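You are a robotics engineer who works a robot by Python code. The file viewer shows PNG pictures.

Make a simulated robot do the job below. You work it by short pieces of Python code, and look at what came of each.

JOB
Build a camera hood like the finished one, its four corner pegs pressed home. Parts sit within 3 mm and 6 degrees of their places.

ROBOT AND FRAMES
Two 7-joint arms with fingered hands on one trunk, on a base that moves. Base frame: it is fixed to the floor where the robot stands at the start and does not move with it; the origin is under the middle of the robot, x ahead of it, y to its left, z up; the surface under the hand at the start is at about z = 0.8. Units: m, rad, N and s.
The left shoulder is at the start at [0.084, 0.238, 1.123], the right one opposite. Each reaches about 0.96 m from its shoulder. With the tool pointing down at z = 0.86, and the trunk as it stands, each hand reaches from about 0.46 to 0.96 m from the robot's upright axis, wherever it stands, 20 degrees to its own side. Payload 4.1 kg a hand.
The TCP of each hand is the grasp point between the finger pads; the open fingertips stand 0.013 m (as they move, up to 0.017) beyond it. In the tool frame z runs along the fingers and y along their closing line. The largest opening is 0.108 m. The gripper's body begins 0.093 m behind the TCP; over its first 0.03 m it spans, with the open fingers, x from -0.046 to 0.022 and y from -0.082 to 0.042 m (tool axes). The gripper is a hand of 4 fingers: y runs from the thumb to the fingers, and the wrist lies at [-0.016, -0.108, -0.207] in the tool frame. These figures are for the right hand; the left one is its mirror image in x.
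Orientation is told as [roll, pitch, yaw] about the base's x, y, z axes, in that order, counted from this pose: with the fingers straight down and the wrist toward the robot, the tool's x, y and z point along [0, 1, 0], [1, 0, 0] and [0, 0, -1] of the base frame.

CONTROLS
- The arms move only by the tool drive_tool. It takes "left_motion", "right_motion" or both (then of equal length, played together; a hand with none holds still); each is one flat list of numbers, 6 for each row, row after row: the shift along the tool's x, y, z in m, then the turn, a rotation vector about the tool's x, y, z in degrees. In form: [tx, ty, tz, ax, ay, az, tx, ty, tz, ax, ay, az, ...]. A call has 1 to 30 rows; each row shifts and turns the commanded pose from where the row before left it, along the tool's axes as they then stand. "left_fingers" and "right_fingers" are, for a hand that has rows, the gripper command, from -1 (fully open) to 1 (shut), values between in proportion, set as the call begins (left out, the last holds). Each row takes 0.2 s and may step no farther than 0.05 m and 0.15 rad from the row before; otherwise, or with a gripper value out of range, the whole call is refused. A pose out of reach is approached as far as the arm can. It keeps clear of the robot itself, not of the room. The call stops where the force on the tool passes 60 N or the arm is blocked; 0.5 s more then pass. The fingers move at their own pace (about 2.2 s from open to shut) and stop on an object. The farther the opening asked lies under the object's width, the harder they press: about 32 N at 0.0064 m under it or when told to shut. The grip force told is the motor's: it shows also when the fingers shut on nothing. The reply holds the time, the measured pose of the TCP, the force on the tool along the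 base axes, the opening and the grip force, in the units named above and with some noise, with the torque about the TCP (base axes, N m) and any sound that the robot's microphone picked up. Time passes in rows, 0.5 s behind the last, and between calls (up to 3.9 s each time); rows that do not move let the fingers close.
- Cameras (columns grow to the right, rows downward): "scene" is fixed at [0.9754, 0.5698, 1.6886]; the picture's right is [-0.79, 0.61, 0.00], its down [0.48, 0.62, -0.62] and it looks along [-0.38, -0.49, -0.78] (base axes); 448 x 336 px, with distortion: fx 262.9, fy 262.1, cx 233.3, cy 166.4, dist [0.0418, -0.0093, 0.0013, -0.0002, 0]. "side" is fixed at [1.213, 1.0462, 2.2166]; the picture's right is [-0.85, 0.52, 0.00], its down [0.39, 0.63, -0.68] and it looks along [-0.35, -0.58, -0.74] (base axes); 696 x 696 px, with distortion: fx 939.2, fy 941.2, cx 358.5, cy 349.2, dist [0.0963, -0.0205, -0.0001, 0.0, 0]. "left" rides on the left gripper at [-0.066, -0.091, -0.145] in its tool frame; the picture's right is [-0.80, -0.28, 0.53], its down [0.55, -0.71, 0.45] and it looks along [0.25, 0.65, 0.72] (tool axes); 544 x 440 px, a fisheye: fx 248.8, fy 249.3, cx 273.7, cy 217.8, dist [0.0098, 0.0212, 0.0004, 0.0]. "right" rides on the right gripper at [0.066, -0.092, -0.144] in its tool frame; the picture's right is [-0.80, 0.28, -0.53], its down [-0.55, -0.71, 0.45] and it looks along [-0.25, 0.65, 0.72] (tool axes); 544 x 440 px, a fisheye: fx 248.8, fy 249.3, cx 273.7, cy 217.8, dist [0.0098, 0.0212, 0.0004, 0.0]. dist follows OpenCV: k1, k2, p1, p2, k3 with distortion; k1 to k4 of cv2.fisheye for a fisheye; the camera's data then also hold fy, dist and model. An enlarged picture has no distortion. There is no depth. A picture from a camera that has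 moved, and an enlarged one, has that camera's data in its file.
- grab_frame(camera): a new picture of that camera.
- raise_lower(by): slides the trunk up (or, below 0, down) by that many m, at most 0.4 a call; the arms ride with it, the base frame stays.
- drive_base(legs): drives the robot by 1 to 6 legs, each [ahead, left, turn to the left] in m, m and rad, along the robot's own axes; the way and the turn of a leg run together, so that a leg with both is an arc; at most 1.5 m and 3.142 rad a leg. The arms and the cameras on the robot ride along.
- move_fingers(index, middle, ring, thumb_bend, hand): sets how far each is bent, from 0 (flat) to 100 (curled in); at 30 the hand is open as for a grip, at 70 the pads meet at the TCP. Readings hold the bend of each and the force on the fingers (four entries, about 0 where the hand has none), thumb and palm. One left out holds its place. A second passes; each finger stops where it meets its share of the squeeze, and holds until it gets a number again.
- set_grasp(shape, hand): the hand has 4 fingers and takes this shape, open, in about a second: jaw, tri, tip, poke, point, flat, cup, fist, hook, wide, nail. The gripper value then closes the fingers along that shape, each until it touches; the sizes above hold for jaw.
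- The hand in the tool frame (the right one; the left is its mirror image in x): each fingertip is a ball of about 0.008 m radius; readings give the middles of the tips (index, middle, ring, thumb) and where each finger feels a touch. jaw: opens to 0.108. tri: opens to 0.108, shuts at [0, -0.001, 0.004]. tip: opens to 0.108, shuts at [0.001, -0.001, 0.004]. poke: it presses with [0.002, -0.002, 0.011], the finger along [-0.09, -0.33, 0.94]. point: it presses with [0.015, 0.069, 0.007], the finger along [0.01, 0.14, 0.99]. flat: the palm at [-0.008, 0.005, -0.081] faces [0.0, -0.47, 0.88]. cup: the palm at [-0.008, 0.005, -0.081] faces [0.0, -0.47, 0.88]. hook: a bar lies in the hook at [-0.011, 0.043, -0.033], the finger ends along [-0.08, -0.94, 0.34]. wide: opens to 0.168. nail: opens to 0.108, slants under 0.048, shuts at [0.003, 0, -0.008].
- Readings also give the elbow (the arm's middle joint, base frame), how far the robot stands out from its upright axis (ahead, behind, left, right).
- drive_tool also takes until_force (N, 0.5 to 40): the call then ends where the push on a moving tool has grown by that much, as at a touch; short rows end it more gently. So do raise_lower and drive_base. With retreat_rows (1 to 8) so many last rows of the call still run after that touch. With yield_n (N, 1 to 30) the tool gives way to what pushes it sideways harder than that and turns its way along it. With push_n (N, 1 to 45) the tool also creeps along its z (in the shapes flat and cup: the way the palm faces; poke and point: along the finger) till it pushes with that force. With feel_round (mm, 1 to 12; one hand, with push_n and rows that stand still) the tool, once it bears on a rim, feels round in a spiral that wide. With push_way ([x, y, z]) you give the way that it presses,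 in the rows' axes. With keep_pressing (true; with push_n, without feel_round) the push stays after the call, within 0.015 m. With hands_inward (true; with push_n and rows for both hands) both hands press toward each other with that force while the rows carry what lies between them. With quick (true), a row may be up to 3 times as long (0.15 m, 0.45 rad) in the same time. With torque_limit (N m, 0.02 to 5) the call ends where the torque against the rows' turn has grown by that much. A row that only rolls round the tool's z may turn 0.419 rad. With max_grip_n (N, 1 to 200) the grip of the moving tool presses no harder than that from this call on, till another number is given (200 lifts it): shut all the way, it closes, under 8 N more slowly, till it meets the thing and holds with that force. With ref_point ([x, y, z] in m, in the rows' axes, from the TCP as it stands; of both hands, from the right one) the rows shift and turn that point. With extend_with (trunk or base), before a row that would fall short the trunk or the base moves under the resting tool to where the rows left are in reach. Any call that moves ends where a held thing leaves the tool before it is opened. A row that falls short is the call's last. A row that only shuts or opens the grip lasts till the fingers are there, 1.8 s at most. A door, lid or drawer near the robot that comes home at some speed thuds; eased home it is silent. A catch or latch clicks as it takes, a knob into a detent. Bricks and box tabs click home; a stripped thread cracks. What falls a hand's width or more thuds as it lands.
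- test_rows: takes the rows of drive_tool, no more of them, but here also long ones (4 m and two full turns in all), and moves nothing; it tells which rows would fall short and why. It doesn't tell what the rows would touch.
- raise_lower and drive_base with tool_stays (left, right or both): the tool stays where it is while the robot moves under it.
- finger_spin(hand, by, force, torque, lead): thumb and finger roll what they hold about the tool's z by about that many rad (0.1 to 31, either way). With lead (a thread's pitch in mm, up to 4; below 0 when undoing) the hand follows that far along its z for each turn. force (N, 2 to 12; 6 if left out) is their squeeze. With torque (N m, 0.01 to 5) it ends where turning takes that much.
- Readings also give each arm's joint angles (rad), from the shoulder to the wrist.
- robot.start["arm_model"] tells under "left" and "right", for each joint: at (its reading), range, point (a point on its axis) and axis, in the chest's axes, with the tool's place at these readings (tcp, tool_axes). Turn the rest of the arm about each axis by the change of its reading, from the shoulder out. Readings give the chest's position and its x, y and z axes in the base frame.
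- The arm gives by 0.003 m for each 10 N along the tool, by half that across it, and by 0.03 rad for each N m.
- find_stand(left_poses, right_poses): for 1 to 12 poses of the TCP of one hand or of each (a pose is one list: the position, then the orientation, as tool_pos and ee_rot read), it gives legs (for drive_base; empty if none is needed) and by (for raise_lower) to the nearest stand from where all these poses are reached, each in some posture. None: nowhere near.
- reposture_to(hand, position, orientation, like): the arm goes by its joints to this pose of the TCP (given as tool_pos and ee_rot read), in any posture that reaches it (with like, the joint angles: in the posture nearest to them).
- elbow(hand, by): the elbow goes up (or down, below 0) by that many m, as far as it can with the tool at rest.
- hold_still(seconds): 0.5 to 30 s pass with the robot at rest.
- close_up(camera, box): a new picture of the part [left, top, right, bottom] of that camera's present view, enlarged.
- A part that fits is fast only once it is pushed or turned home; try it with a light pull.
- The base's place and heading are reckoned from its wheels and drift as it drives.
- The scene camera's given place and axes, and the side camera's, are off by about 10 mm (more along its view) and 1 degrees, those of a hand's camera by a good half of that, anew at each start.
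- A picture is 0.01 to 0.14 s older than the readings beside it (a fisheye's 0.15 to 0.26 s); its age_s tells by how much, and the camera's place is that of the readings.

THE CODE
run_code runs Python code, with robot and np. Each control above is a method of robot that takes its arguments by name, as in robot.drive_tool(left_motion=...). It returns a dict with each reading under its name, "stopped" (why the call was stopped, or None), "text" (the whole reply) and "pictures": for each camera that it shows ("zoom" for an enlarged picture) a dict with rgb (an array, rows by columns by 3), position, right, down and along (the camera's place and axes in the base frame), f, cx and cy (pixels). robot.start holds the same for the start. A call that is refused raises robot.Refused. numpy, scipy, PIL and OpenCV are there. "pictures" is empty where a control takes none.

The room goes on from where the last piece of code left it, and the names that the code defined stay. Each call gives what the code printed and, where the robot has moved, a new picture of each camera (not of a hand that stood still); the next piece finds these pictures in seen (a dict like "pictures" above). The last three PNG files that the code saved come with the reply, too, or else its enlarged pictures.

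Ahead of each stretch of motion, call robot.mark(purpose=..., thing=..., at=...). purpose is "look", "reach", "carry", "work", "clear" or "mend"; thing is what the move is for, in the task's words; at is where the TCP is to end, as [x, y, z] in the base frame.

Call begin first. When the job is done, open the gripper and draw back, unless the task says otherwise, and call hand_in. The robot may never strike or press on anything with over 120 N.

Request:
begin()

```text
The code runs in /workdir/runs/start0.
t: 0.0
left_tool_pos: [0.5622, 0.3719, 1.0615]
left_ee_rot: [0.001, 0.001, 0.0]
left_wrist_force: [0.1, -0.3, 0.3]
left_ft_torque: [-0.01, 0.0, 0.0]
left_opening: 0.1077
left_finger_force: 0.0
left_shape: jaw
left_bend: [30.0, 30.0, 30.0, 30.0]
left_finger forces: [0.0, 0.1, 0.0, 0.1, 0.0, 0.0]
left_fingertips: [[-0.0081, 0.0611, 0.0043], [0.0099, 0.0613, 0.0033], [0.0289, 0.0615, 0.0005], [0.0068, -0.0608, 0.0017]]
left_joint angles: [0.698, 1.314, -0.173, 2.265, 1.234, -1.667, 0.902]
left_elbow: [0.2419, 0.588, 1.0865]
right_tool_pos: [0.6051, -0.1359, 1.0643]
right_ee_rot: [0.0, 0.0, 0.002]
right_wrist_force: [-0.9, 0.5, -0.2]
right_ft_torque: [-0.01, -0.01, -0.02]
right_opening: 0.1073
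right_finger_force: 0.1
right_shape: jaw
right_bend: [30.0, 30.0, 30.0, 30.0]
right_finger forces: [0.0, 0.0, 0.1, 0.0, 0.0, 0.0]
right_fingertips: [[0.0083, 0.0612, 0.0046], [-0.0095, 0.0617, 0.0039], [-0.0278, 0.062, 0.0001], [-0.0072, -0.0602, 0.0014]]
right_joint angles: [1.365, 0.955, -0.73, 1.854, -2.012, 1.731, -2.115]
right_elbow: [0.403, -0.4553, 1.158]
trunk travel left (down, up): [-0.625, 0.315]
robot x, y, heading: [0.0005, 0.0015, -0.0]
stands out: [0.687, 0.289, 0.668, 0.532]
chest position: [0.005, 0.0016, 1.1197]
chest axes: [[1.0, 0.0, -0.0039], [0.0, 1.0, -0.0008], [0.0039, 0.0008, 1.0]]
at 0 s; pictures: scene, right, left, side
```

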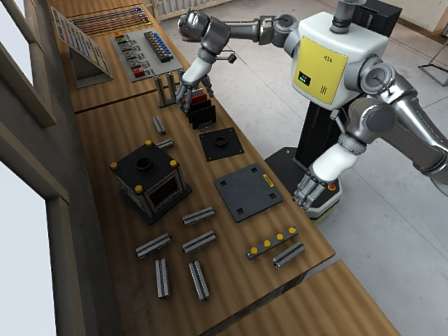

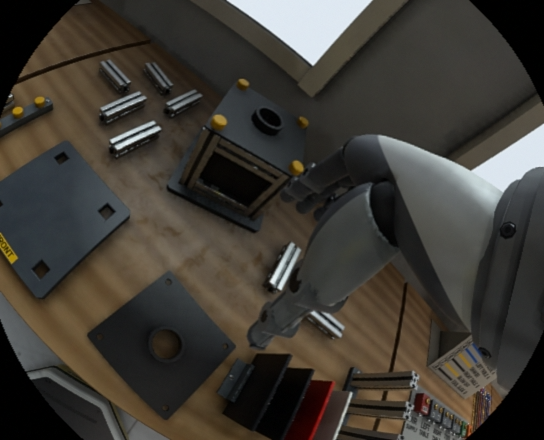

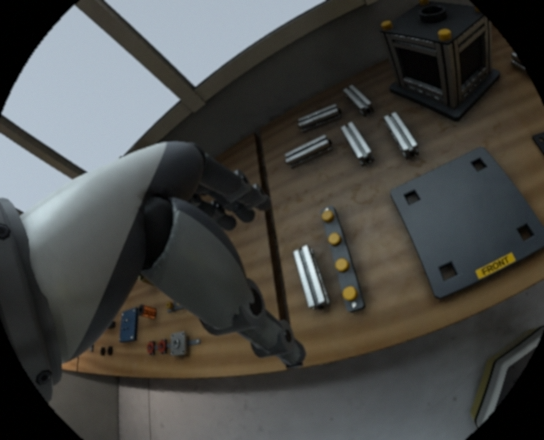

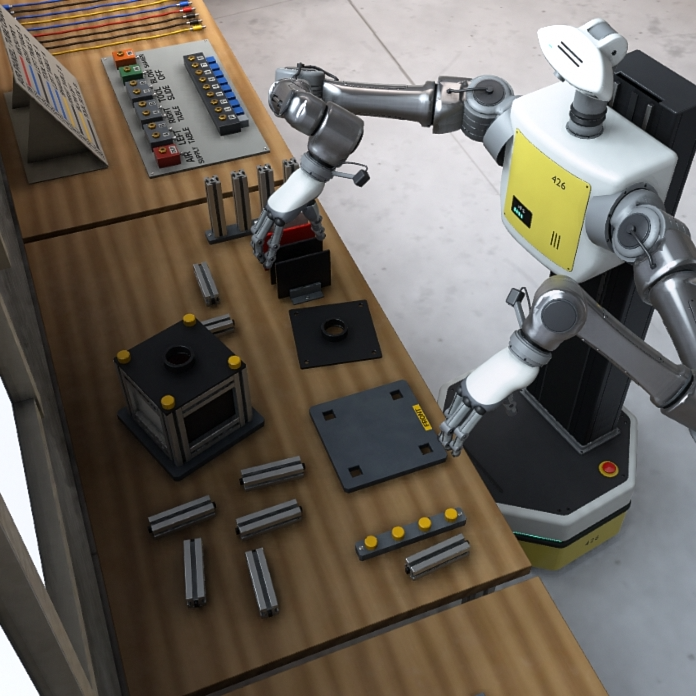

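```python
print(robot.start.keys())
for k,v in robot.start['pictures'].items():
    print(k,{a:(b if a!='rgb' else b.shape) for a,b in v.items()})
print(robot.start['arm_model'])
r=robot.close_up(camera='side',box=[100,300,280,490])
r=robot.close_up(camera='side',box=[180,140,360,320])
r=robot.close_up(camera='right',box=[160,65,330,240])
```

```text
dict_keys(['stopped', 'text', 't', 'left_tool_pos', 'left_ee_rot', 'left_wrist_force', 'left_ft_torque', 'left_opening', 'left_finger_force', 'left_shape', 'left_bend', 'left_finger forces', 'left_fingertips', 'left_joint angles', 'left_elbow', 'right_tool_pos', 'right_ee_rot', 'right_wrist_force', 'right_ft_torque', 'right_opening', 'right_finger_force', 'right_shape', 'right_bend', 'right_finger forces', 'right_fingertips', 'right_joint angles', 'right_elbow', 'trunk travel left (down, up)', 'robot x, y, heading', 'stands out', 'chest position', 'chest axes', 'pictures', 'arm_model'])
scene {'position': array([0.9754, 0.5698, 1.6886]), 'right': array([-0.7916,  0.611 ,  0.    ]), 'down': array([ 0.4795,  0.6212, -0.6199]), 'along': array([-0.3787, -0.4907, -0.7847]), 'f': 262.9, 'cx': 233.3, 'cy': 166.4, 'fy': 262.1, 'dist': array([ 0.0418, -0.0093,  0.0013, -0.0002,  0.    ]), 'model': 'radial', 'age_s': 0.044, 'rgb': (336, 448, 3)}
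right {'position': array([ 0.5134, -0.0712,  1.2088]), 'right': array([ 0.2835, -0.7976,  0.5325]), 'down': array([-0.7058, -0.5495, -0.4472]), 'along': array([ 0.6492, -0.249 , -0.7186]), 'f': 248.8, 'cx': 273.7, 'cy': 217.8, 'fy': 249.3, 'dist': array([0.0098, 0.0212, 0.0004, 0.    ]), 'model': 'fisheye', 'age_s': 0.209, 'rgb': (440, 544, 3)}
left {'position': array([0.4726, 0.3055, 1.208 ]), 'right': array([-0.284 , -0.7983, -0.5311]), 'down': array([-0.7069,  0.5486, -0.4465]), 'along': array([ 0.6478,  0.2486, -0.7201]), 'f': 248.8, 'cx': 273.7, 'cy': 217.8, 'fy': 249.3, 'dist': array([0.0098, 0.0212, 0.0004, 0.    ]), 'model': 'fisheye', 'age_s': 0.176, 'rgb': (440, 544, 3)}
side {'position': array([1.213 , 1.0462, 2.2166]), 'right': array([-0.8514,  0.5245,  0.    ]), 'down': array([ 0.3865,  0.6274, -0.676 ]), 'along': array([-0.3545, -0.5755, -0.7369]), 'f': 939.2, 'cx': 358.5, 'cy': 349.2, 'fy': 941.2, 'dist': array([ 0.0963, -0.0205, -0.0001,  0.    ,  0.    ]), 'model': 'radial', 'age_s': 0.051, 'rgb': (696, 696, 3)}
{'left': {'at': [0.69743, 1.31423, -0.17226, 2.26596, 1.23447, -1.66627, 0.90164], 'range': [[-1.15192, 2.96706], [-0.40143, 2.56563], [-2.56563, 2.56563], [0.03491, 2.51327], [-2.86234, 2.86234], [-2.00713, 2.00713], [-3.00197, 3.00197]], 'point': [[0.0656, 0.1648, 0.0007], [0.0796, 0.2369, 0.0057], [0.1186, 0.3438, -0.0097], [0.2363, 0.5857, -0.0306], [0.3074, 0.5209, 0.0233], [0.4452, 0.3859, 0.1553], [0.4786, 0.3859, 0.1116]], 'axis': [[0.0012, -0.9551, -0.2963], [0.7641, -0.1903, 0.6164], [-0.3397, -0.931, 0.1338], [0.4093, -0.2744, -0.8701], [-0.4327, 0.7812, -0.4499], [-0.6232, -0.6199, -0.4769], [-0.6072, -0.0008, 0.7946]], 'slides': [False, False, False, False, False, False, False], 'tcp': [0.5548, 0.3699, -0.0509], 'tool_axes': [[0.0, 1.0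, 0.0011], [1.0, 0.0, 0.0068], [0.0068, 0.0011, -1.0]]}, 'right': {'at': [1.36415, 0.9547, -0.72902, 1.85354, -2.01149, 1.73102, -2.11621], 'range': [[-1.15192, 2.96706], [-0.40143, 2.56563], [-2.56563, 2.56563], [0.03491, 2.51327], [-2.86234, 2.86234], [-2.00713, 2.00713], [-3.00197, 3.00197]], 'point': [[0.0656, -0.1666, 0.0004], [0.0868, -0.235, 0.017], [0.176, -0.3074, 0.0201], [0.4013, -0.4543, 0.042], [0.4624, -0.3781, 0.0932], [0.4876, -0.1549, 0.1579], [0.521, -0.1548, 0.1141]], 'axis': [[-0.0012, -0.9556, 0.2948], [-0.2014, -0.2885, -0.9361], [0.7762, -0.6299, 0.0271], [-0.3114, -0.3457, 0.8852], [0.3098, 0.8437, 0.4385], [-0.6797, 0.519, -0.5183], [0.607, 0.0011, -0.7947]], 'slides': [False, False, False, False, False, False, False], 'tcp': [0.5972, -0.1384, -0.0484], 'tool_axes': [[-0.0005, 1.0, 0.0011], [1.0, 0.0005, 0.0064], [0.0064, 0.0011, -1.0]]}}
at 0 s; pictures: 002_zoom.png, 003_zoom.png, 004_zoom.png
```

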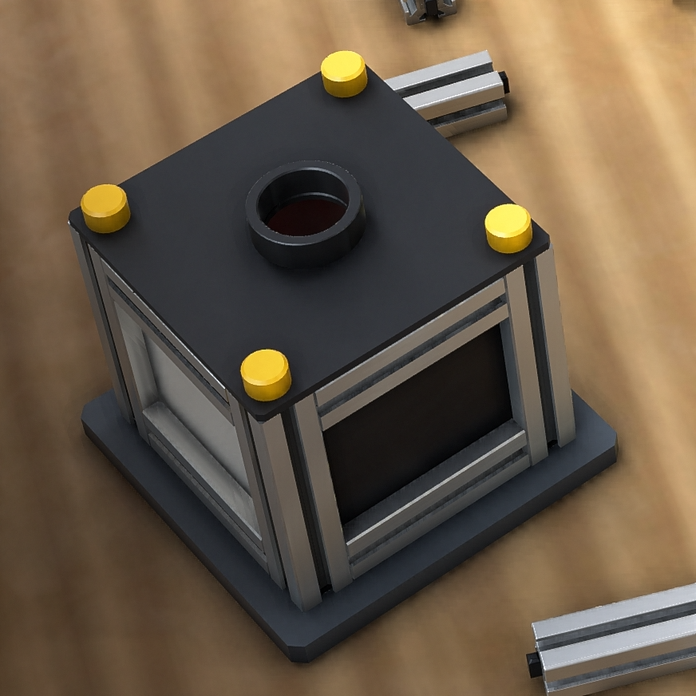

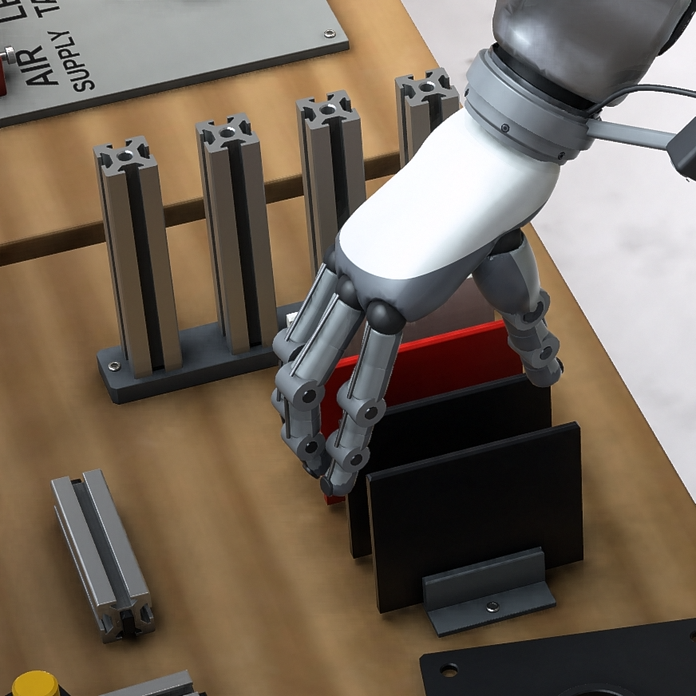

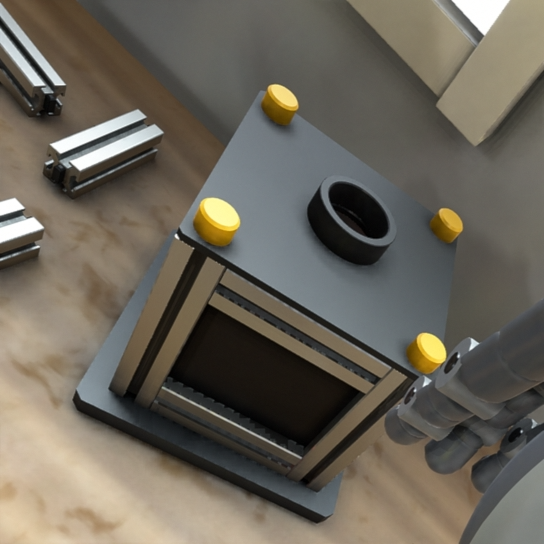

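```python
r=robot.close_up(camera='side',box=[295,355,465,525])
r=robot.close_up(camera='side',box=[135,445,315,625])
r=robot.close_up(camera='side',box=[345,475,485,615])
```

```text
at 0 s; pictures: 005_zoom.png, 006_zoom.png, 007_zoom.png
```

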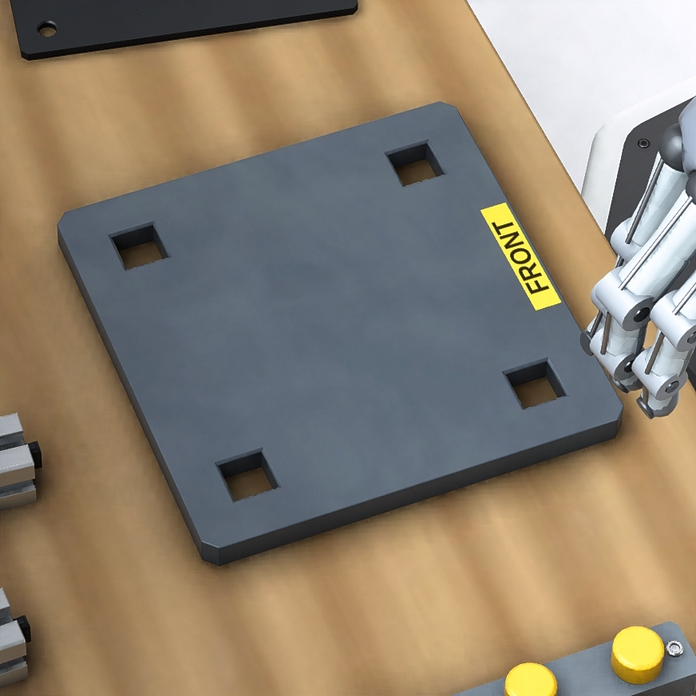

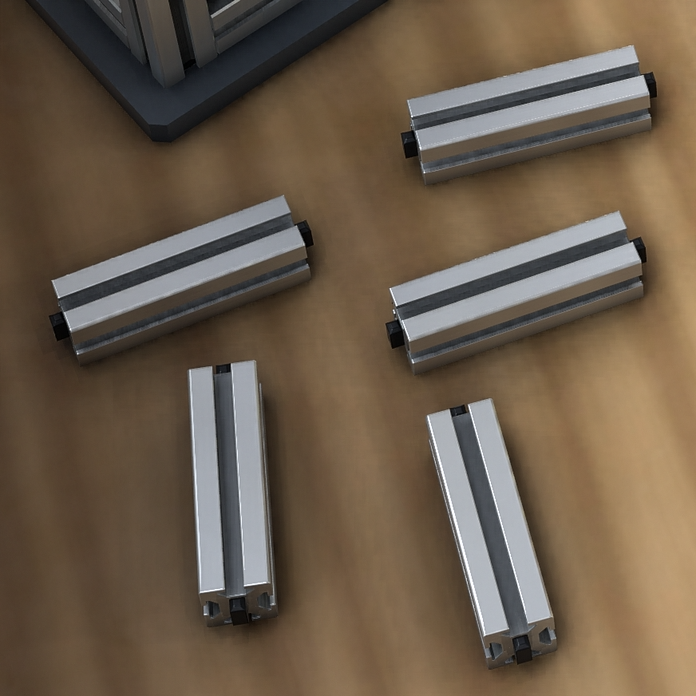

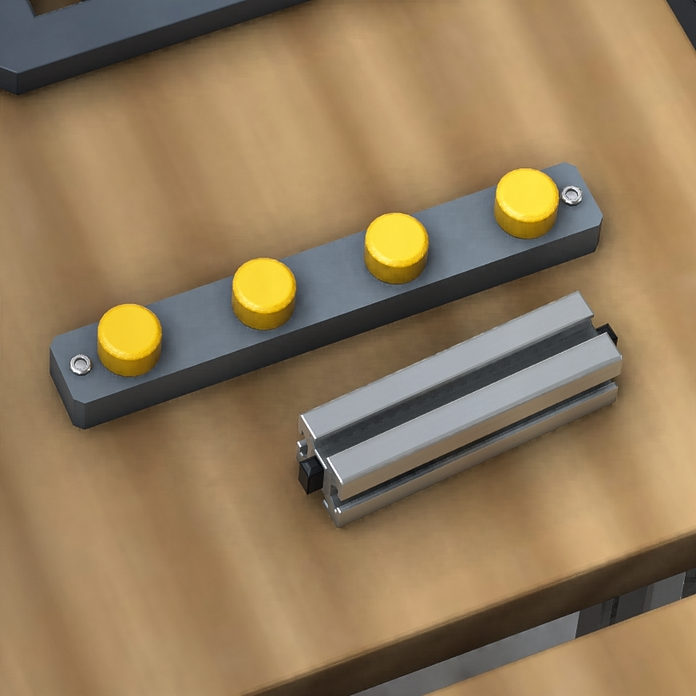

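```python
r=robot.close_up(camera='left',box=[375,0,505,130])
r=robot.close_up(camera='scene',box=[100,130,200,230])
r=robot.close_up(camera='right',box=[210,320,430,440])
```

```text
at 0 s; pictures: 008_zoom.png, 009_zoom.png, 010_zoom.png
```

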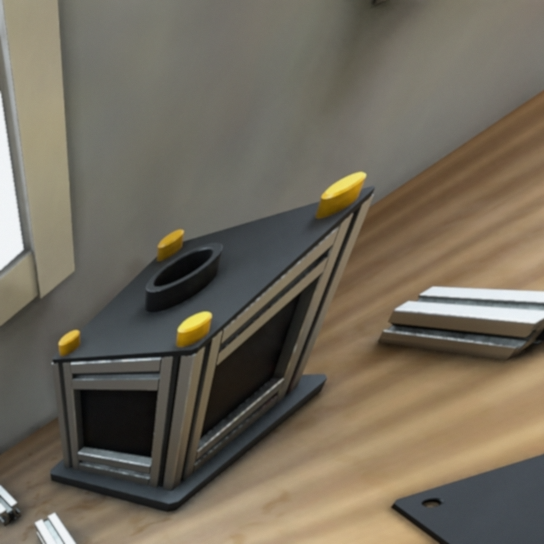

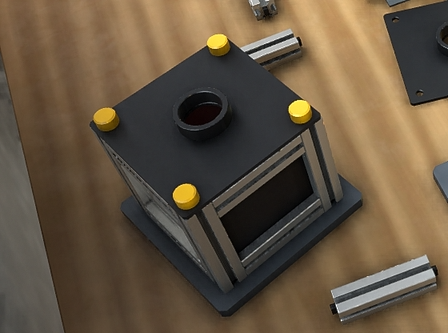

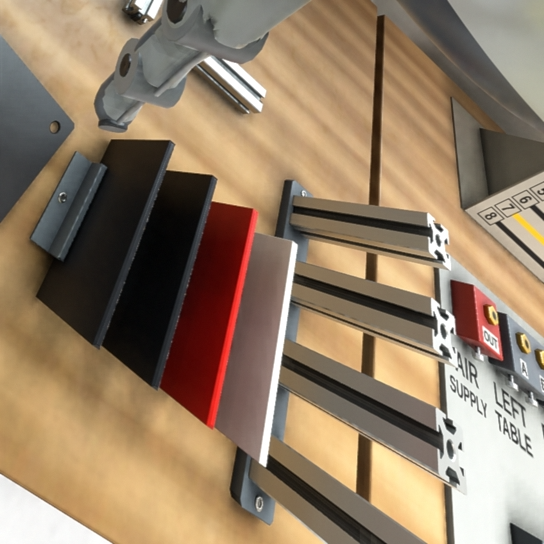

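```python
import cv2, os, pickle, json
from PIL import Image, ImageDraw
from scipy.spatial.transform import Rotation as Rot
from scipy.optimize import least_squares
np.set_printoptions(precision=4,suppress=True,linewidth=160)
print(os.getcwd(), os.listdir('.'))
r=robot.close_up(camera='side',box=[295,355,465,525])
print(r.keys()); z=r['pictures']['zoom']; print({a:(b if a!='rgb' else b.shape) for a,b in z.items()})
print(r['text'])
r=robot.close_up(camera='right',box=[0,130,140,300])
z=r['pictures']['zoom']; print({a:(b if a!='rgb' else b.shape) for a,b in z.items()})
r=robot.close_up(camera='left',box=[385,140,544,305])
z=r['pictures']['zoom']; print({a:(b if a!='rgb' else b.shape) for a,b in z.items()})
```

```text
/workdir/runs/start0 ['now.json', '.link', '.new', '.mark', '.shown', 'printed.txt', 'pics']
dict_keys(['stopped', 'text', '4.10 times; it has an f, cx and cy of its own', 'pictures'])
{'position': array([1.213 , 1.0462, 2.2166]), 'right': array([-0.8514,  0.5245,  0.    ]), 'down': array([ 0.3865,  0.6274, -0.676 ]), 'along': array([-0.3545, -0.5755, -0.7369]), 'f': 3850.5, 'cx': 259.9, 'cy': -22.4, 'age_s': 0.051, 'rgb': (696, 696, 3)}
4.10 times; it has an f, cx and cy of its own
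{'position': array([ 0.5134, -0.0712,  1.2088]), 'right': array([ 0.2835, -0.7976,  0.5325]), 'down': array([-0.7058, -0.5495, -0.4472]), 'along': array([ 0.6492, -0.249 , -0.7186]), 'f': 416.5, 'cx': 790.7, 'cy': 280.9, 'age_s': 0.209, 'rgb': (544, 544, 3)}
{'position': array([0.4726, 0.3055, 1.208 ]), 'right': array([-0.284 , -0.7983, -0.5311]), 'down': array([-0.7069,  0.5486, -0.4465]), 'along': array([ 0.6478,  0.2486, -0.7201]), 'f': 398.2, 'cx': -190.7, 'cy': 257.7, 'age_s': 0.176, 'rgb': (544, 544, 3)}
at 0 s; pictures: 011_zoom.png, 012_zoom.png, 013_zoom.png
```

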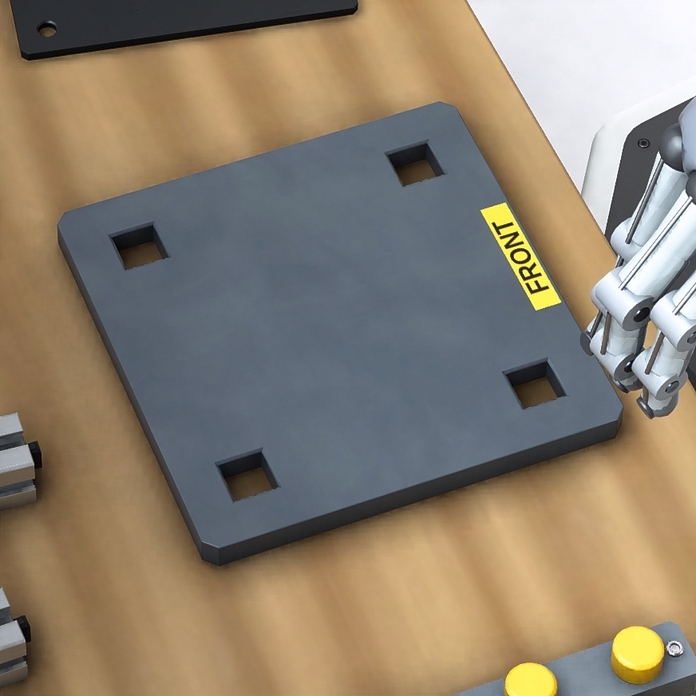

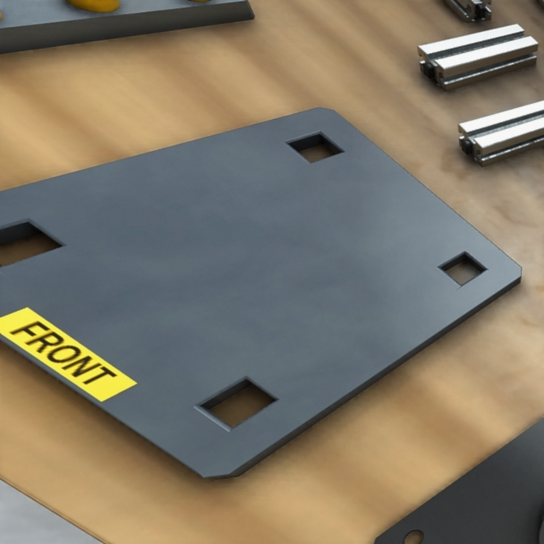

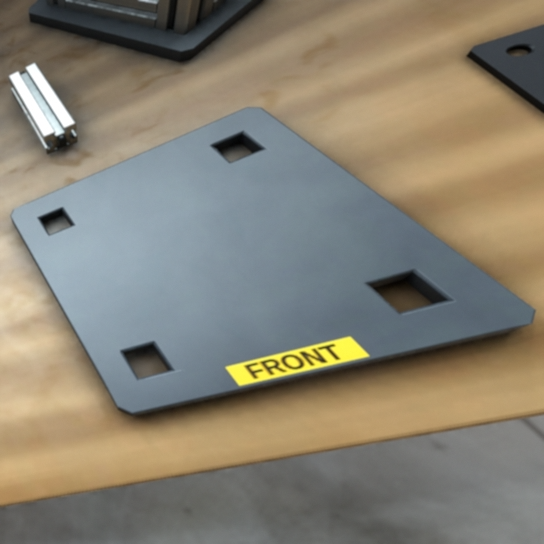

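```python
lib = r'''
import numpy as np, cv2, os, pickle
from PIL import Image, ImageDraw
from scipy.spatial.transform import Rotation as Rot
from scipy.optimize import least_squares
from scipy import ndimage as ndi
CORR={k:np.zeros(6) for k in ['side','scene','left','right']}
def campose(p,corr=None):
    R=np.array([p['right'],p['down'],p['along']],float).T
    u,s,vt=np.linalg.svd(R); R=u@vt
    c=(corr if corr is not None else CORR)[p['cam']]
    return np.array(p['position'],float)+R@c[:3], R@Rot.from_rotvec(c[3:6]).as_matrix()
def proj(p,X,corr=None):
    o,R=campose(p,corr); X=np.atleast_2d(X); Y=(X-o)@R
    x=Y[:,0]/Y[:,2]; y=Y[:,1]/Y[:,2]
    m=p.get('model')
    if m=='fisheye':
        rr=np.hypot(Y[:,0],Y[:,1])+1e-12; th=np.arctan2(rr,Y[:,2]); k=p['dist']
        td=th*(1+k[0]*th**2+k[1]*th**4+k[2]*th**6+k[3]*th**8)
        x=Y[:,0]/rr*td; y=Y[:,1]/rr*td
    elif m=='radial':
        k1,k2,p1,p2,k3=p['dist']; r2=x*x+y*y; d=1+k1*r2+k2*r2**2+k3*r2**3
        x,y=x*d+2*p1*x*y+p2*(r2+2*x*x), y*d+p1*(r2+2*y*y)+2*p2*x*y
    return np.c_[p['f']*x+p['cx'],p.get('fy',p['f'])*y+p['cy']]
def ray(p,uv,corr=None):
    o,R=campose(p,corr); uv=np.atleast_2d(np.array(uv,float))
    x=(uv[:,0]-p['cx'])/p['f']; y=(uv[:,1]-p['cy'])/p.get('fy',p['f'])
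    m=p.get('model')
    if m=='fisheye':
        td=np.hypot(x,y)+1e-12; th=td.copy(); k=p['dist']
        for i in range(30): th=td/(1+k[0]*th**2+k[1]*th**4+k[2]*th**6+k[3]*th**8)*0.5+th*0.5
        d=np.c_[x/td*np.sin(th),y/td*np.sin(th),np.cos(th)]
    else:
        if m=='radial':
            q=cv2.undistortPoints(np.c_[x,y].reshape(-1,1,2),np.eye(3),np.array(p['dist'])).reshape(-1,2); x,y=q[:,0],q[:,1]
        d=np.c_[x,y,np.ones(len(x))]
    d=d@R.T; d/=np.linalg.norm(d,axis=1)[:,None]
    return o,d
def onz(p,uv,z,corr=None):
    o,d=ray(p,uv,corr); return o+d*((z-o[2])/d[:,2])[:,None]
def tri(obs,corr=None):
    A=np.zeros((3,3)); b=np.zeros(3); L=[]
    for p,uv in obs:
        o,d=ray(p,uv,corr); d=d[0]; M=np.eye(3)-np.outer(d,d); A+=M; b+=M@o; L.append((o,M))
    X=np.linalg.solve(A,b); return X,[float(np.linalg.norm(M@(X-o))) for o,M in L]
R0=np.array([[0,1,0],[1,0,0],[0,0,-1.]]).T
def rpy2R(e): return Rot.from_euler('xyz',e).as_matrix()@R0
def R2rpy(R): return Rot.from_matrix(R@R0.T).as_euler('xyz')
def Rz(a): return Rot.from_euler('z',a,degrees=True).as_matrix()
def Rx(a): return Rot.from_euler('x',a,degrees=True).as_matrix()
def Ry(a): return Rot.from_euler('y',a,degrees=True).as_matrix()
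'''
open('lib.py','w').write(lib); exec(lib)
PICS={}
def tag(p,cam):
    p=dict(p); p['cam']=cam; return p
FULL={k:tag(v,k) for k,v in robot.start['pictures'].items()}
def zoom(cam,box,name=None):
    r=robot.close_up(camera=cam,box=[float(b) for b in box]); p=tag(r['pictures']['zoom'],cam)
    if name: PICS[name]=p
    return p
_n=[0]
def save(img,name=None):
    _n[0]+=1; fn=name or f'v{_n[0]:04d}.png'
    Image.fromarray(np.ascontiguousarray(img).astype(np.uint8)).save(fn); return fn
zs=zoom('side',[295,355,465,525],'s_base'); zr=zoom('right',[0,130,140,300],'r_base'); zl=zoom('left',[385,140,544,305],'l_base')
# socket centres (top opening): FR(front right, -x -y), FL, BL, BR
S={'FR':((414.5,162),(236.5,402.5),(409.5,290.5)),'FL':((534.5,383.5),None,(147,360)),'BL':((247,474.5),(315.5,147),(56,221.5)),'BR':((139,245),(463,268),(237,146.5))}
for k,(a,b,c) in S.items():
    obs=[(p,u) for p,u in zip((zs,zr,zl),(a,b,c)) if u]
    print(k,tri(obs), [onz(p,u,0.812)[0] for p,u in obs])
a=zoom('right',[200,330,320,440],'r_panels')
a=zoom('side',[275,280,395,400],'s_lid')
a=zoom('right',[80,265,240,425],'r_lid')
```

```text
FR (array([0.5263, 0.0859, 0.8159]), [0.011489872551459277, 0.007573354307677946, 0.015711210542665333]) [array([0.537 , 0.0887, 0.812 ]), array([0.5302, 0.0948, 0.812 ]), array([0.5137, 0.0743, 0.812 ])]
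FL (array([0.5478, 0.2093, 0.7819]), [0.0009977256743025531, 0.000997725674302467]) [array([0.5621, 0.2259, 0.812 ]), array([0.542 , 0.2169, 0.812 ])]
BL (array([0.6921, 0.1977, 0.8145]), [0.007337560237970212, 0.009071469942642995, 0.012520401461344656]) [array([0.6986, 0.2003, 0.812 ]), array([0.6989, 0.2099, 0.812 ]), array([0.6831, 0.1893, 0.812 ])]
BR (array([0.6653, 0.0592, 0.8151]), [0.009599448505659993, 0.008581624996301268, 0.014899175537567443]) [array([0.6737, 0.0635, 0.812 ]), array([0.6716, 0.0685, 0.812 ]), array([0.6561, 0.0467, 0.812 ])]
at 0 s; pictures: 017_zoom.png, 018_zoom.png, 019_zoom.png
```

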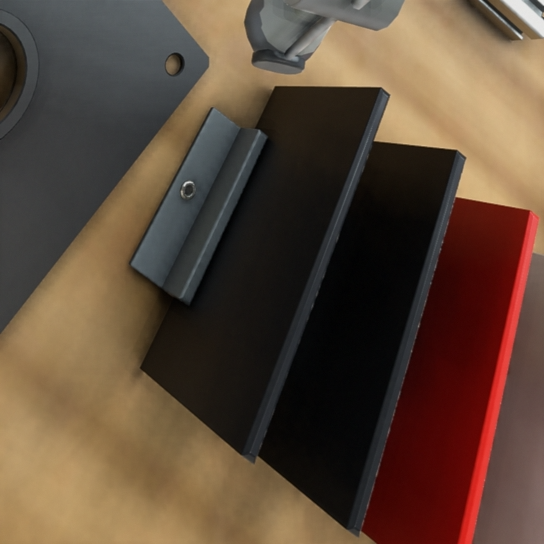

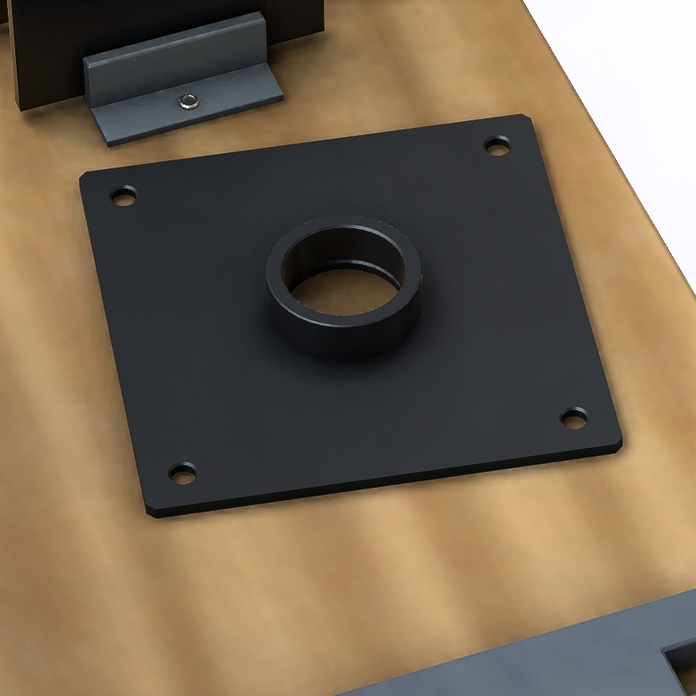

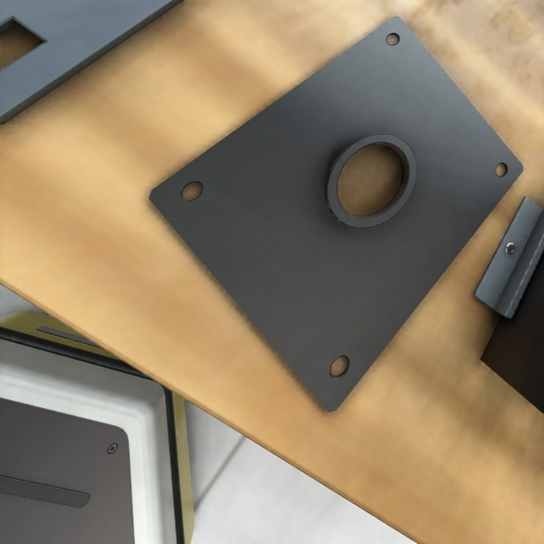

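```python
a=zoom('side',[100,300,280,490],'s_model')
a=zoom('right',[160,65,330,240],'r_model')
a=zoom('left',[375,0,505,130],'l_model')
a=zoom('scene',[100,130,200,230],'c_model')
a=zoom('side',[345,475,485,615],'s_pegs')
a=zoom('side',[180,140,360,320],'s_posts')
a=zoom('right',[210,320,430,440],'r_posts')
a=zoom('side',[135,445,315,625],'s_rails')
a=zoom('left',[280,195,400,325],'l_pegs')
a=zoom('scene',[195,120,315,280],'c_base')
a=zoom('right',[0,50,210,170],'r_rails')
```

```text
at 0 s; pictures: 028_zoom.png, 029_zoom.png, 030_zoom.png
```

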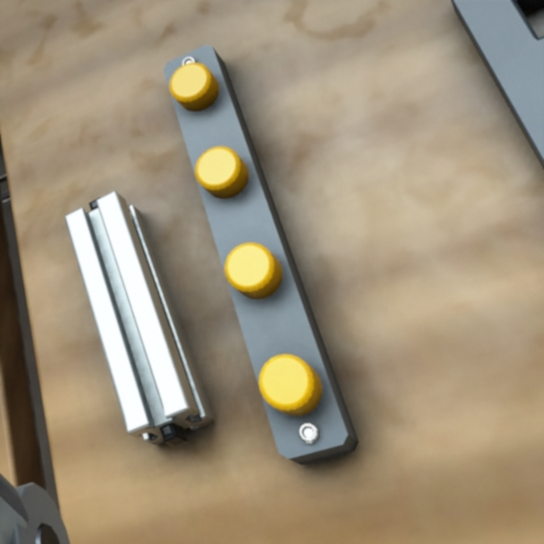

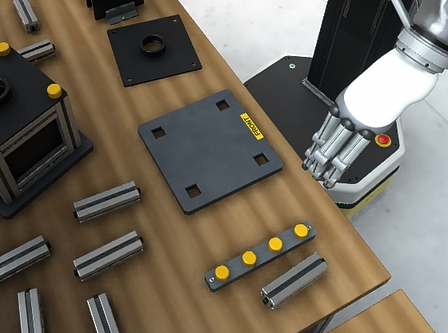

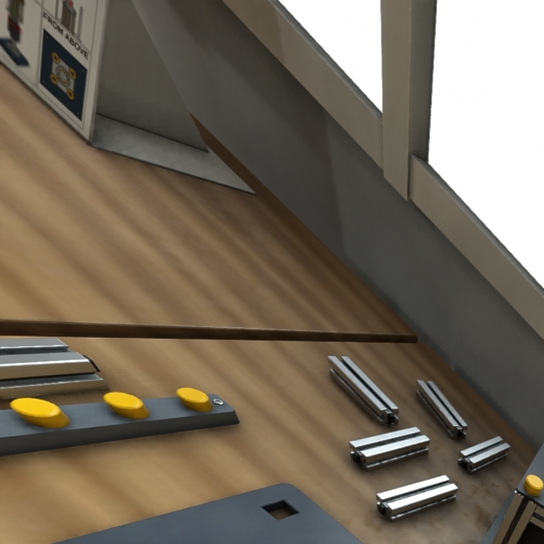

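```python
a=zoom('right',[40,0,130,50])
a=zoom('left',[60,280,220,380])
a=zoom('side',[150,325,210,385])
```

```text
at 0 s; pictures: 031_zoom.png, 032_zoom.png, 033_zoom.png
```

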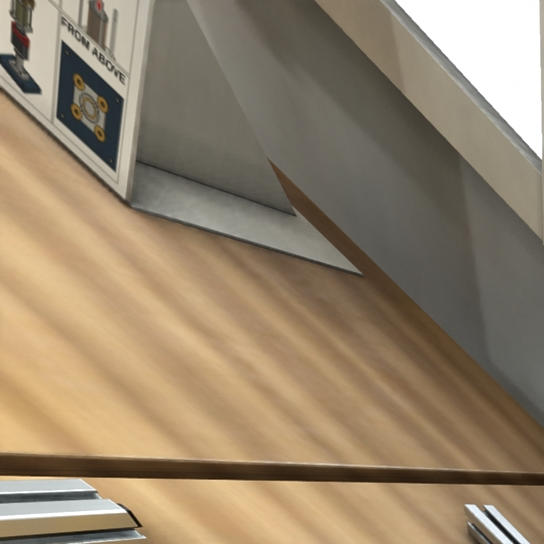

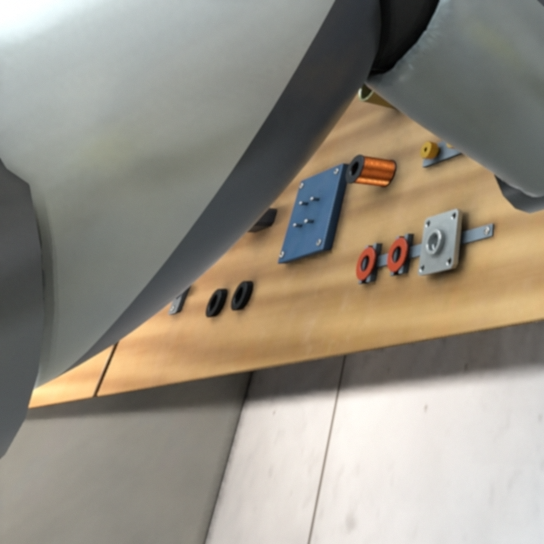

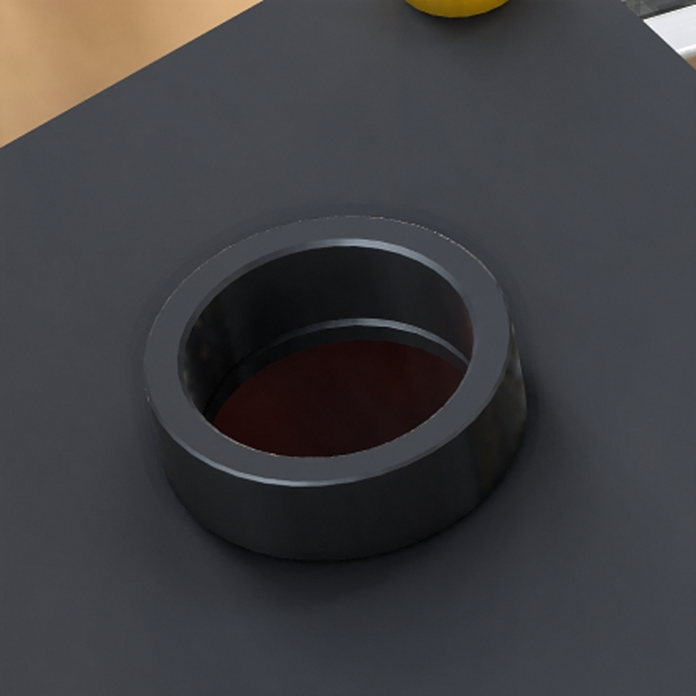

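```python
OBS=[]  # (pic name, point name, uv)
def add(pn,d):
    for k,v in d.items(): OBS.append((pn,k,np.array(v,float)))
add('s_model',dict(M1=(343,67),M2=(508,221),M3=(265,368),M4=(104,202)))
add('r_model',dict(M2=(217,216),M1=(427,349),M3=(282,98),M4=(448,221)))
add('l_model',dict(M1=(346,187),M2=(195,322),M3=(69,337),M4=(171,239)))
add('c_model',dict(M1=(219,41),M2=(301,108),M3=(185,193),M4=(105,117)))
add('s_pegs',dict(P1=(526,196),P2=(396,241),P3=(264,286),P4=(129,332),W1=(571,194),W2=(80,364)))
add('l_pegs',dict(P1=(286,380),P2=(250,266),P3=(218,168),P4=(191,83),W1=(308,432)))
add('r_rails',dict(P2=(35,409),P3=(122,401),P4=(192,395),W2=(218,401)))
add('c_base',dict(P1=(302,229),P2=(276,243),P3=(250,257),P4=(222,271),FR=(223,104.5),FL=(261,158),BL=(193,191),BR=(158,131.5)))
add('s_posts',dict(T4=(127,156),T3=(228,132),T2=(329,109),T1=(427,87),W3=(492,606),W4=(114,366)))
add('r_posts',dict(T4=(440,240),T3=(445,330),T2=(451,448),W3=(63,197),W4=(304,194)))
add('s_lid',dict(H1=(497,145),H2=(573,417),H3=(182,472),H4=(123,194),W3=(189,100)))
add('r_lid',dict(H1=(339,366),H2=(191,190),H3=(392,39),H4=(502,170),W3=(511,248)))
add('s_base',dict(FR=(414.5,162),FL=(534.5,383.5),BL=(247,474.5),BR=(139,245)))
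add('r_base',dict(FR=(236.5,402.5),BL=(315.5,147),BR=(463,268)))
add('l_base',dict(FR=(409.5,290.5),FL=(147,360),BL=(56,221.5),BR=(237,146.5),H3=(519,50)))
LEVEL=[['M1','M2','M3','M4'],['P1','P2','P3','P4'],['T1','T2','T3','T4'],['H1','H2','H3','H4'],['FR','FL','BL','BR']]
CAMS=['side','scene','left','right']
PT={}
def BA(verbose=True):
    global PT
    names=sorted(set(o[1] for o in OBS)); X0=[]
    for n in names:
        ob=[(PICS[a],u) for a,b,u in OBS if b==n]
        X0.append(PT[n] if n in PT else (tri(ob)[0] if len(ob)>1 else onz(ob[0][0],ob[0][1],0.93)[0]))
    x0=np.r_[np.concatenate([CORR[c] for c in CAMS]),np.array(X0).ravel()]
    byp={}
    for a,b,u in OBS: byp.setdefault(a,[]).append((names.index(b),u))
    def f(x):
        c={k:x[6*i:6*i+6] for i,k in enumerate(CAMS)}; X=x[24:].reshape(-1,3); out=[]
        for a,l in byp.items():
            out.append(((proj(PICS[a],X[[i for i,u in l]],c)-np.array([u for i,u in l]))/1.0).ravel())
        for k in CAMS:
            s=[.01,.01,.015,.012,.012,.012] if k in('side','scene') else [.005,.005,.007,.007,.007,.007]
            out.append(c[k]/s)
        for g in LEVEL:
            z=np.array([X[names.index(n),2] for n in g if n in names]); out.append((z-z.mean())/0.0002)
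        return np.concatenate(out)
    s=least_squares(f,x0,loss='soft_l1',x_scale=0.001)
    for i,k in enumerate(CAMS): CORR[k]=s.x[6*i:6*i+6].copy()
    PT={n:s.x[24+3*i:27+3*i].copy() for i,n in enumerate(names)}
    if verbose:
        for k in CAMS: print(k,CORR[k][:3]*1000,np.degrees(CORR[k][3:]))
        for n in names: print(n,PT[n],[ (a,np.round(np.linalg.norm(proj(PICS[a],PT[n])[0]-u),1)) for a,b,u in OBS if b==n])
BA()
for a,b in [('FR','FL'),('FL','BL'),('BL','BR'),('BR','FR'),('M1','M2'),('M2','M3'),('H1','H2'),('H2','H3'),('T1','T4'),('P1','P4')]:
    d=PT[b]-PT[a]; print(a,b,np.linalg.norm(d),np.degrees(np.arctan2(d[1],d[0])))
```

```text
side [ 4.9626 -2.9965 -1.9931] [0.3668 0.3118 0.3465]
scene [-10.4895   1.9991  14.4502] [-0.0877 -0.427   0.9488]
left [-3.1951 -1.3499  7.3164] [-0.3828 -0.2224 -0.1091]
right [ 0.0137  3.3378 -5.8439] [-0.6829 -0.1018 -0.3531]
BL [0.6828 0.199  0.8223] [('c_base', np.float64(1.0)), ('s_base', np.float64(0.3)), ('r_base', np.float64(0.6)), ('l_base', np.float64(1.1))]
BR [0.6565 0.062  0.8223] [('c_base', np.float64(0.6)), ('s_base', np.float64(0.6)), ('r_base', np.float64(0.5)), ('l_base', np.float64(0.6))]
FL [0.546  0.2253 0.8223] [('c_base', np.float64(0.3)), ('s_base', np.float64(0.4)), ('l_base', np.float64(0.4))]
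FR [0.5192 0.088  0.8223] [('c_base', np.float64(0.5)), ('s_base', np.float64(0.9)), ('r_base', np.float64(0.7)), ('l_base', np.float64(0.6))]
H1 [ 0.4406 -0.167   0.8119] [('s_lid', np.float64(0.1)), ('r_lid', np.float64(0.1))]
H2 [ 0.4907 -0.0372  0.8119] [('s_lid', np.float64(0.1)), ('r_lid', np.float64(0.2))]
H3 [ 0.6202 -0.0875  0.8119] [('s_lid', np.float64(0.5)), ('r_lid', np.float64(0.4)), ('l_base', np.float64(0.5))]
H4 [ 0.57   -0.2181  0.8119] [('s_lid', np.float64(0.1)), ('r_lid', np.float64(0.2))]
M1 [ 0.8217 -0.1542  0.987 ] [('s_model', np.float64(1.6)), ('r_model', np.float64(1.7)), ('l_model', np.float64(0.8)), ('c_model', np.float64(0.6))]
M2 [ 0.7997 -0.0167  0.987 ] [('s_model', np.float64(0.4)), ('r_model', np.float64(1.2)), ('l_model', np.float64(1.2)), ('c_model', np.float64(0.8))]
M3 [0.9376 0.0057 0.9871] [('s_model', np.float64(0.8)), ('r_model', np.float64(1.3)), ('l_model', np.float64(0.8)), ('c_model', np.float64(0.3))]
M4 [ 0.9601 -0.1317  0.9871] [('s_model', np.float64(0.3)), ('r_model', np.float64(0.2)), ('l_model', np.float64(0.1)), ('c_model', np.float64(0.7))]
P1 [0.5953 0.3704 0.8347] [('s_pegs', np.float64(0.4)), ('l_pegs', np.float64(0.7)), ('c_base', np.float64(1.0))]
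P2 [0.6438 0.3611 0.8347] [('s_pegs', np.float64(0.4)), ('l_pegs', np.float64(0.5)), ('r_rails', np.float64(1.3)), ('c_base', np.float64(0.1))]
P3 [0.6923 0.3521 0.8347] [('s_pegs', np.float64(0.1)), ('l_pegs', np.float64(0.2)), ('r_rails', np.float64(0.4)), ('c_base', np.float64(0.2))]
P4 [0.7411 0.3427 0.8347] [('s_pegs', np.float64(0.3)), ('l_pegs', np.float64(1.0)), ('r_rails', np.float64(1.1)), ('c_base', np.float64(0.7))]
T1 [ 0.4191 -0.4943  0.9696] [('s_posts', np.float64(0.0))]
T2 [ 0.477  -0.5052  0.9696] [('s_posts', np.float64(0.7)), ('r_posts', np.float64(0.5))]
T3 [ 0.5354 -0.517   0.9696] [('s_posts', np.float64(0.1)), ('r_posts', np.float64(0.1))]
T4 [ 0.5932 -0.5279  0.9696] [('s_posts', np.float64(0.7)), ('r_posts', np.float64(0.8))]
W1 [0.5773 0.3737 0.8257] [('s_pegs', np.float64(0.2)), ('l_pegs', np.float64(0.2))]
W2 [0.7591 0.3398 0.8257] [('s_pegs', np.float64(0.3)), ('r_rails', np.float64(1.2))]
W3 [ 0.5252 -0.248   0.8123] [('s_posts', np.float64(0.3)), ('r_posts', np.float64(0.4)), ('s_lid', np.float64(0.9)), ('r_lid', np.float64(0.8))]
W4 [ 0.6165 -0.5359  0.8206] [('s_posts', np.float64(0.1)), ('r_posts', np.float64(0.2))]
FR FL 0.13992074462676202 78.9594440414668
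FL BL 0.13927643714260002 -10.901486531270953
BL BR 0.13953196683200256 -100.83918382242427
BR FR 0.13976832037828482 169.2577508312692
M1 M2 0.13926530048283958 99.10943858444733
M2 M3 0.13969067110530545 9.201421985602542
H1 H2 0.13910440552859518 68.90956628785673
H2 H3 0.1389951809531538 -21.215863720999934
T1 T4 0.17729283488537473 -10.901961304178096
P1 P4 0.14835947866766477 -10.731066998791626
at 0 s; pictures: none, as the robot has not moved
```

```python
a=zoom('side',[190,150,306,266],'s_posts2')
a=zoom('side',[385,505,501,621],'s_rail1')
a=zoom('right',[385,360,435,410],'r_posttop')
```

```text
at 0 s; pictures: 034_zoom.png, 035_zoom.png, 036_zoom.png
```

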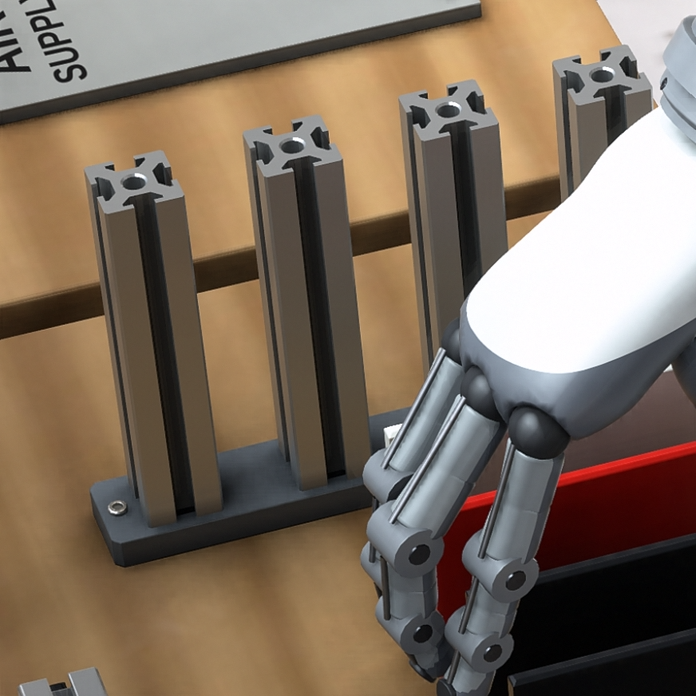

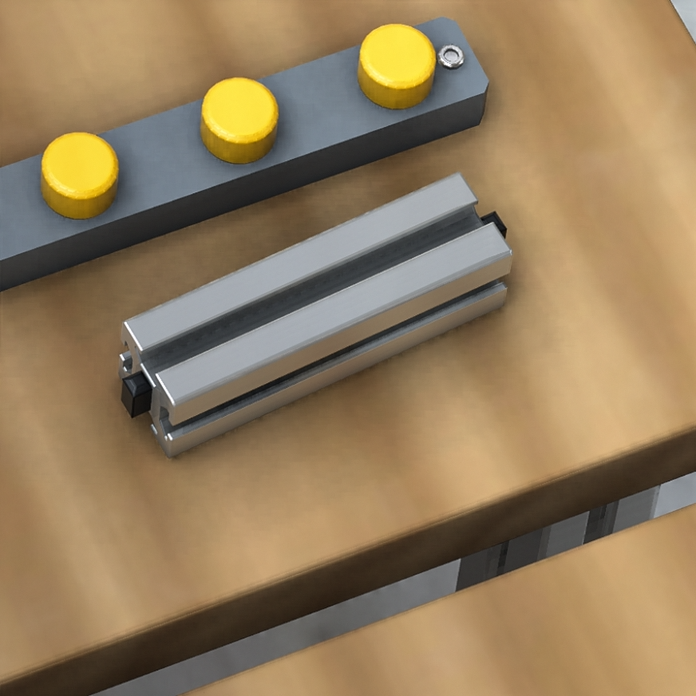

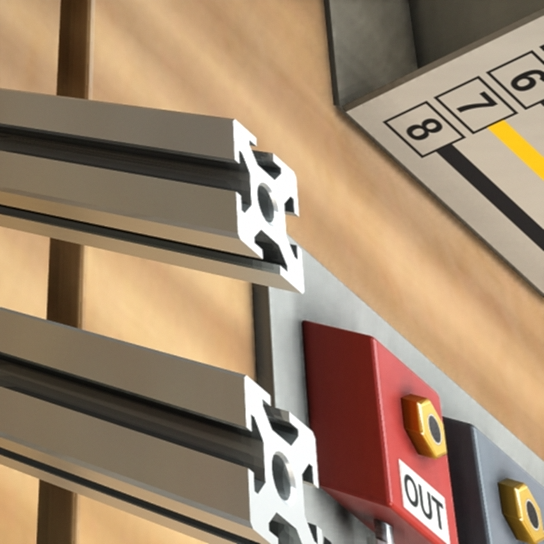

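```python
a=zoom('right',[235,140,385,360],'r_fingers')
a=zoom('side',[150,365,266,481],'s_model2')
a=zoom('side',[420,340,536,470],'s_lhand')
```

```text
at 0 s; pictures: 037_zoom.png, 038_zoom.png, 039_zoom.png
```

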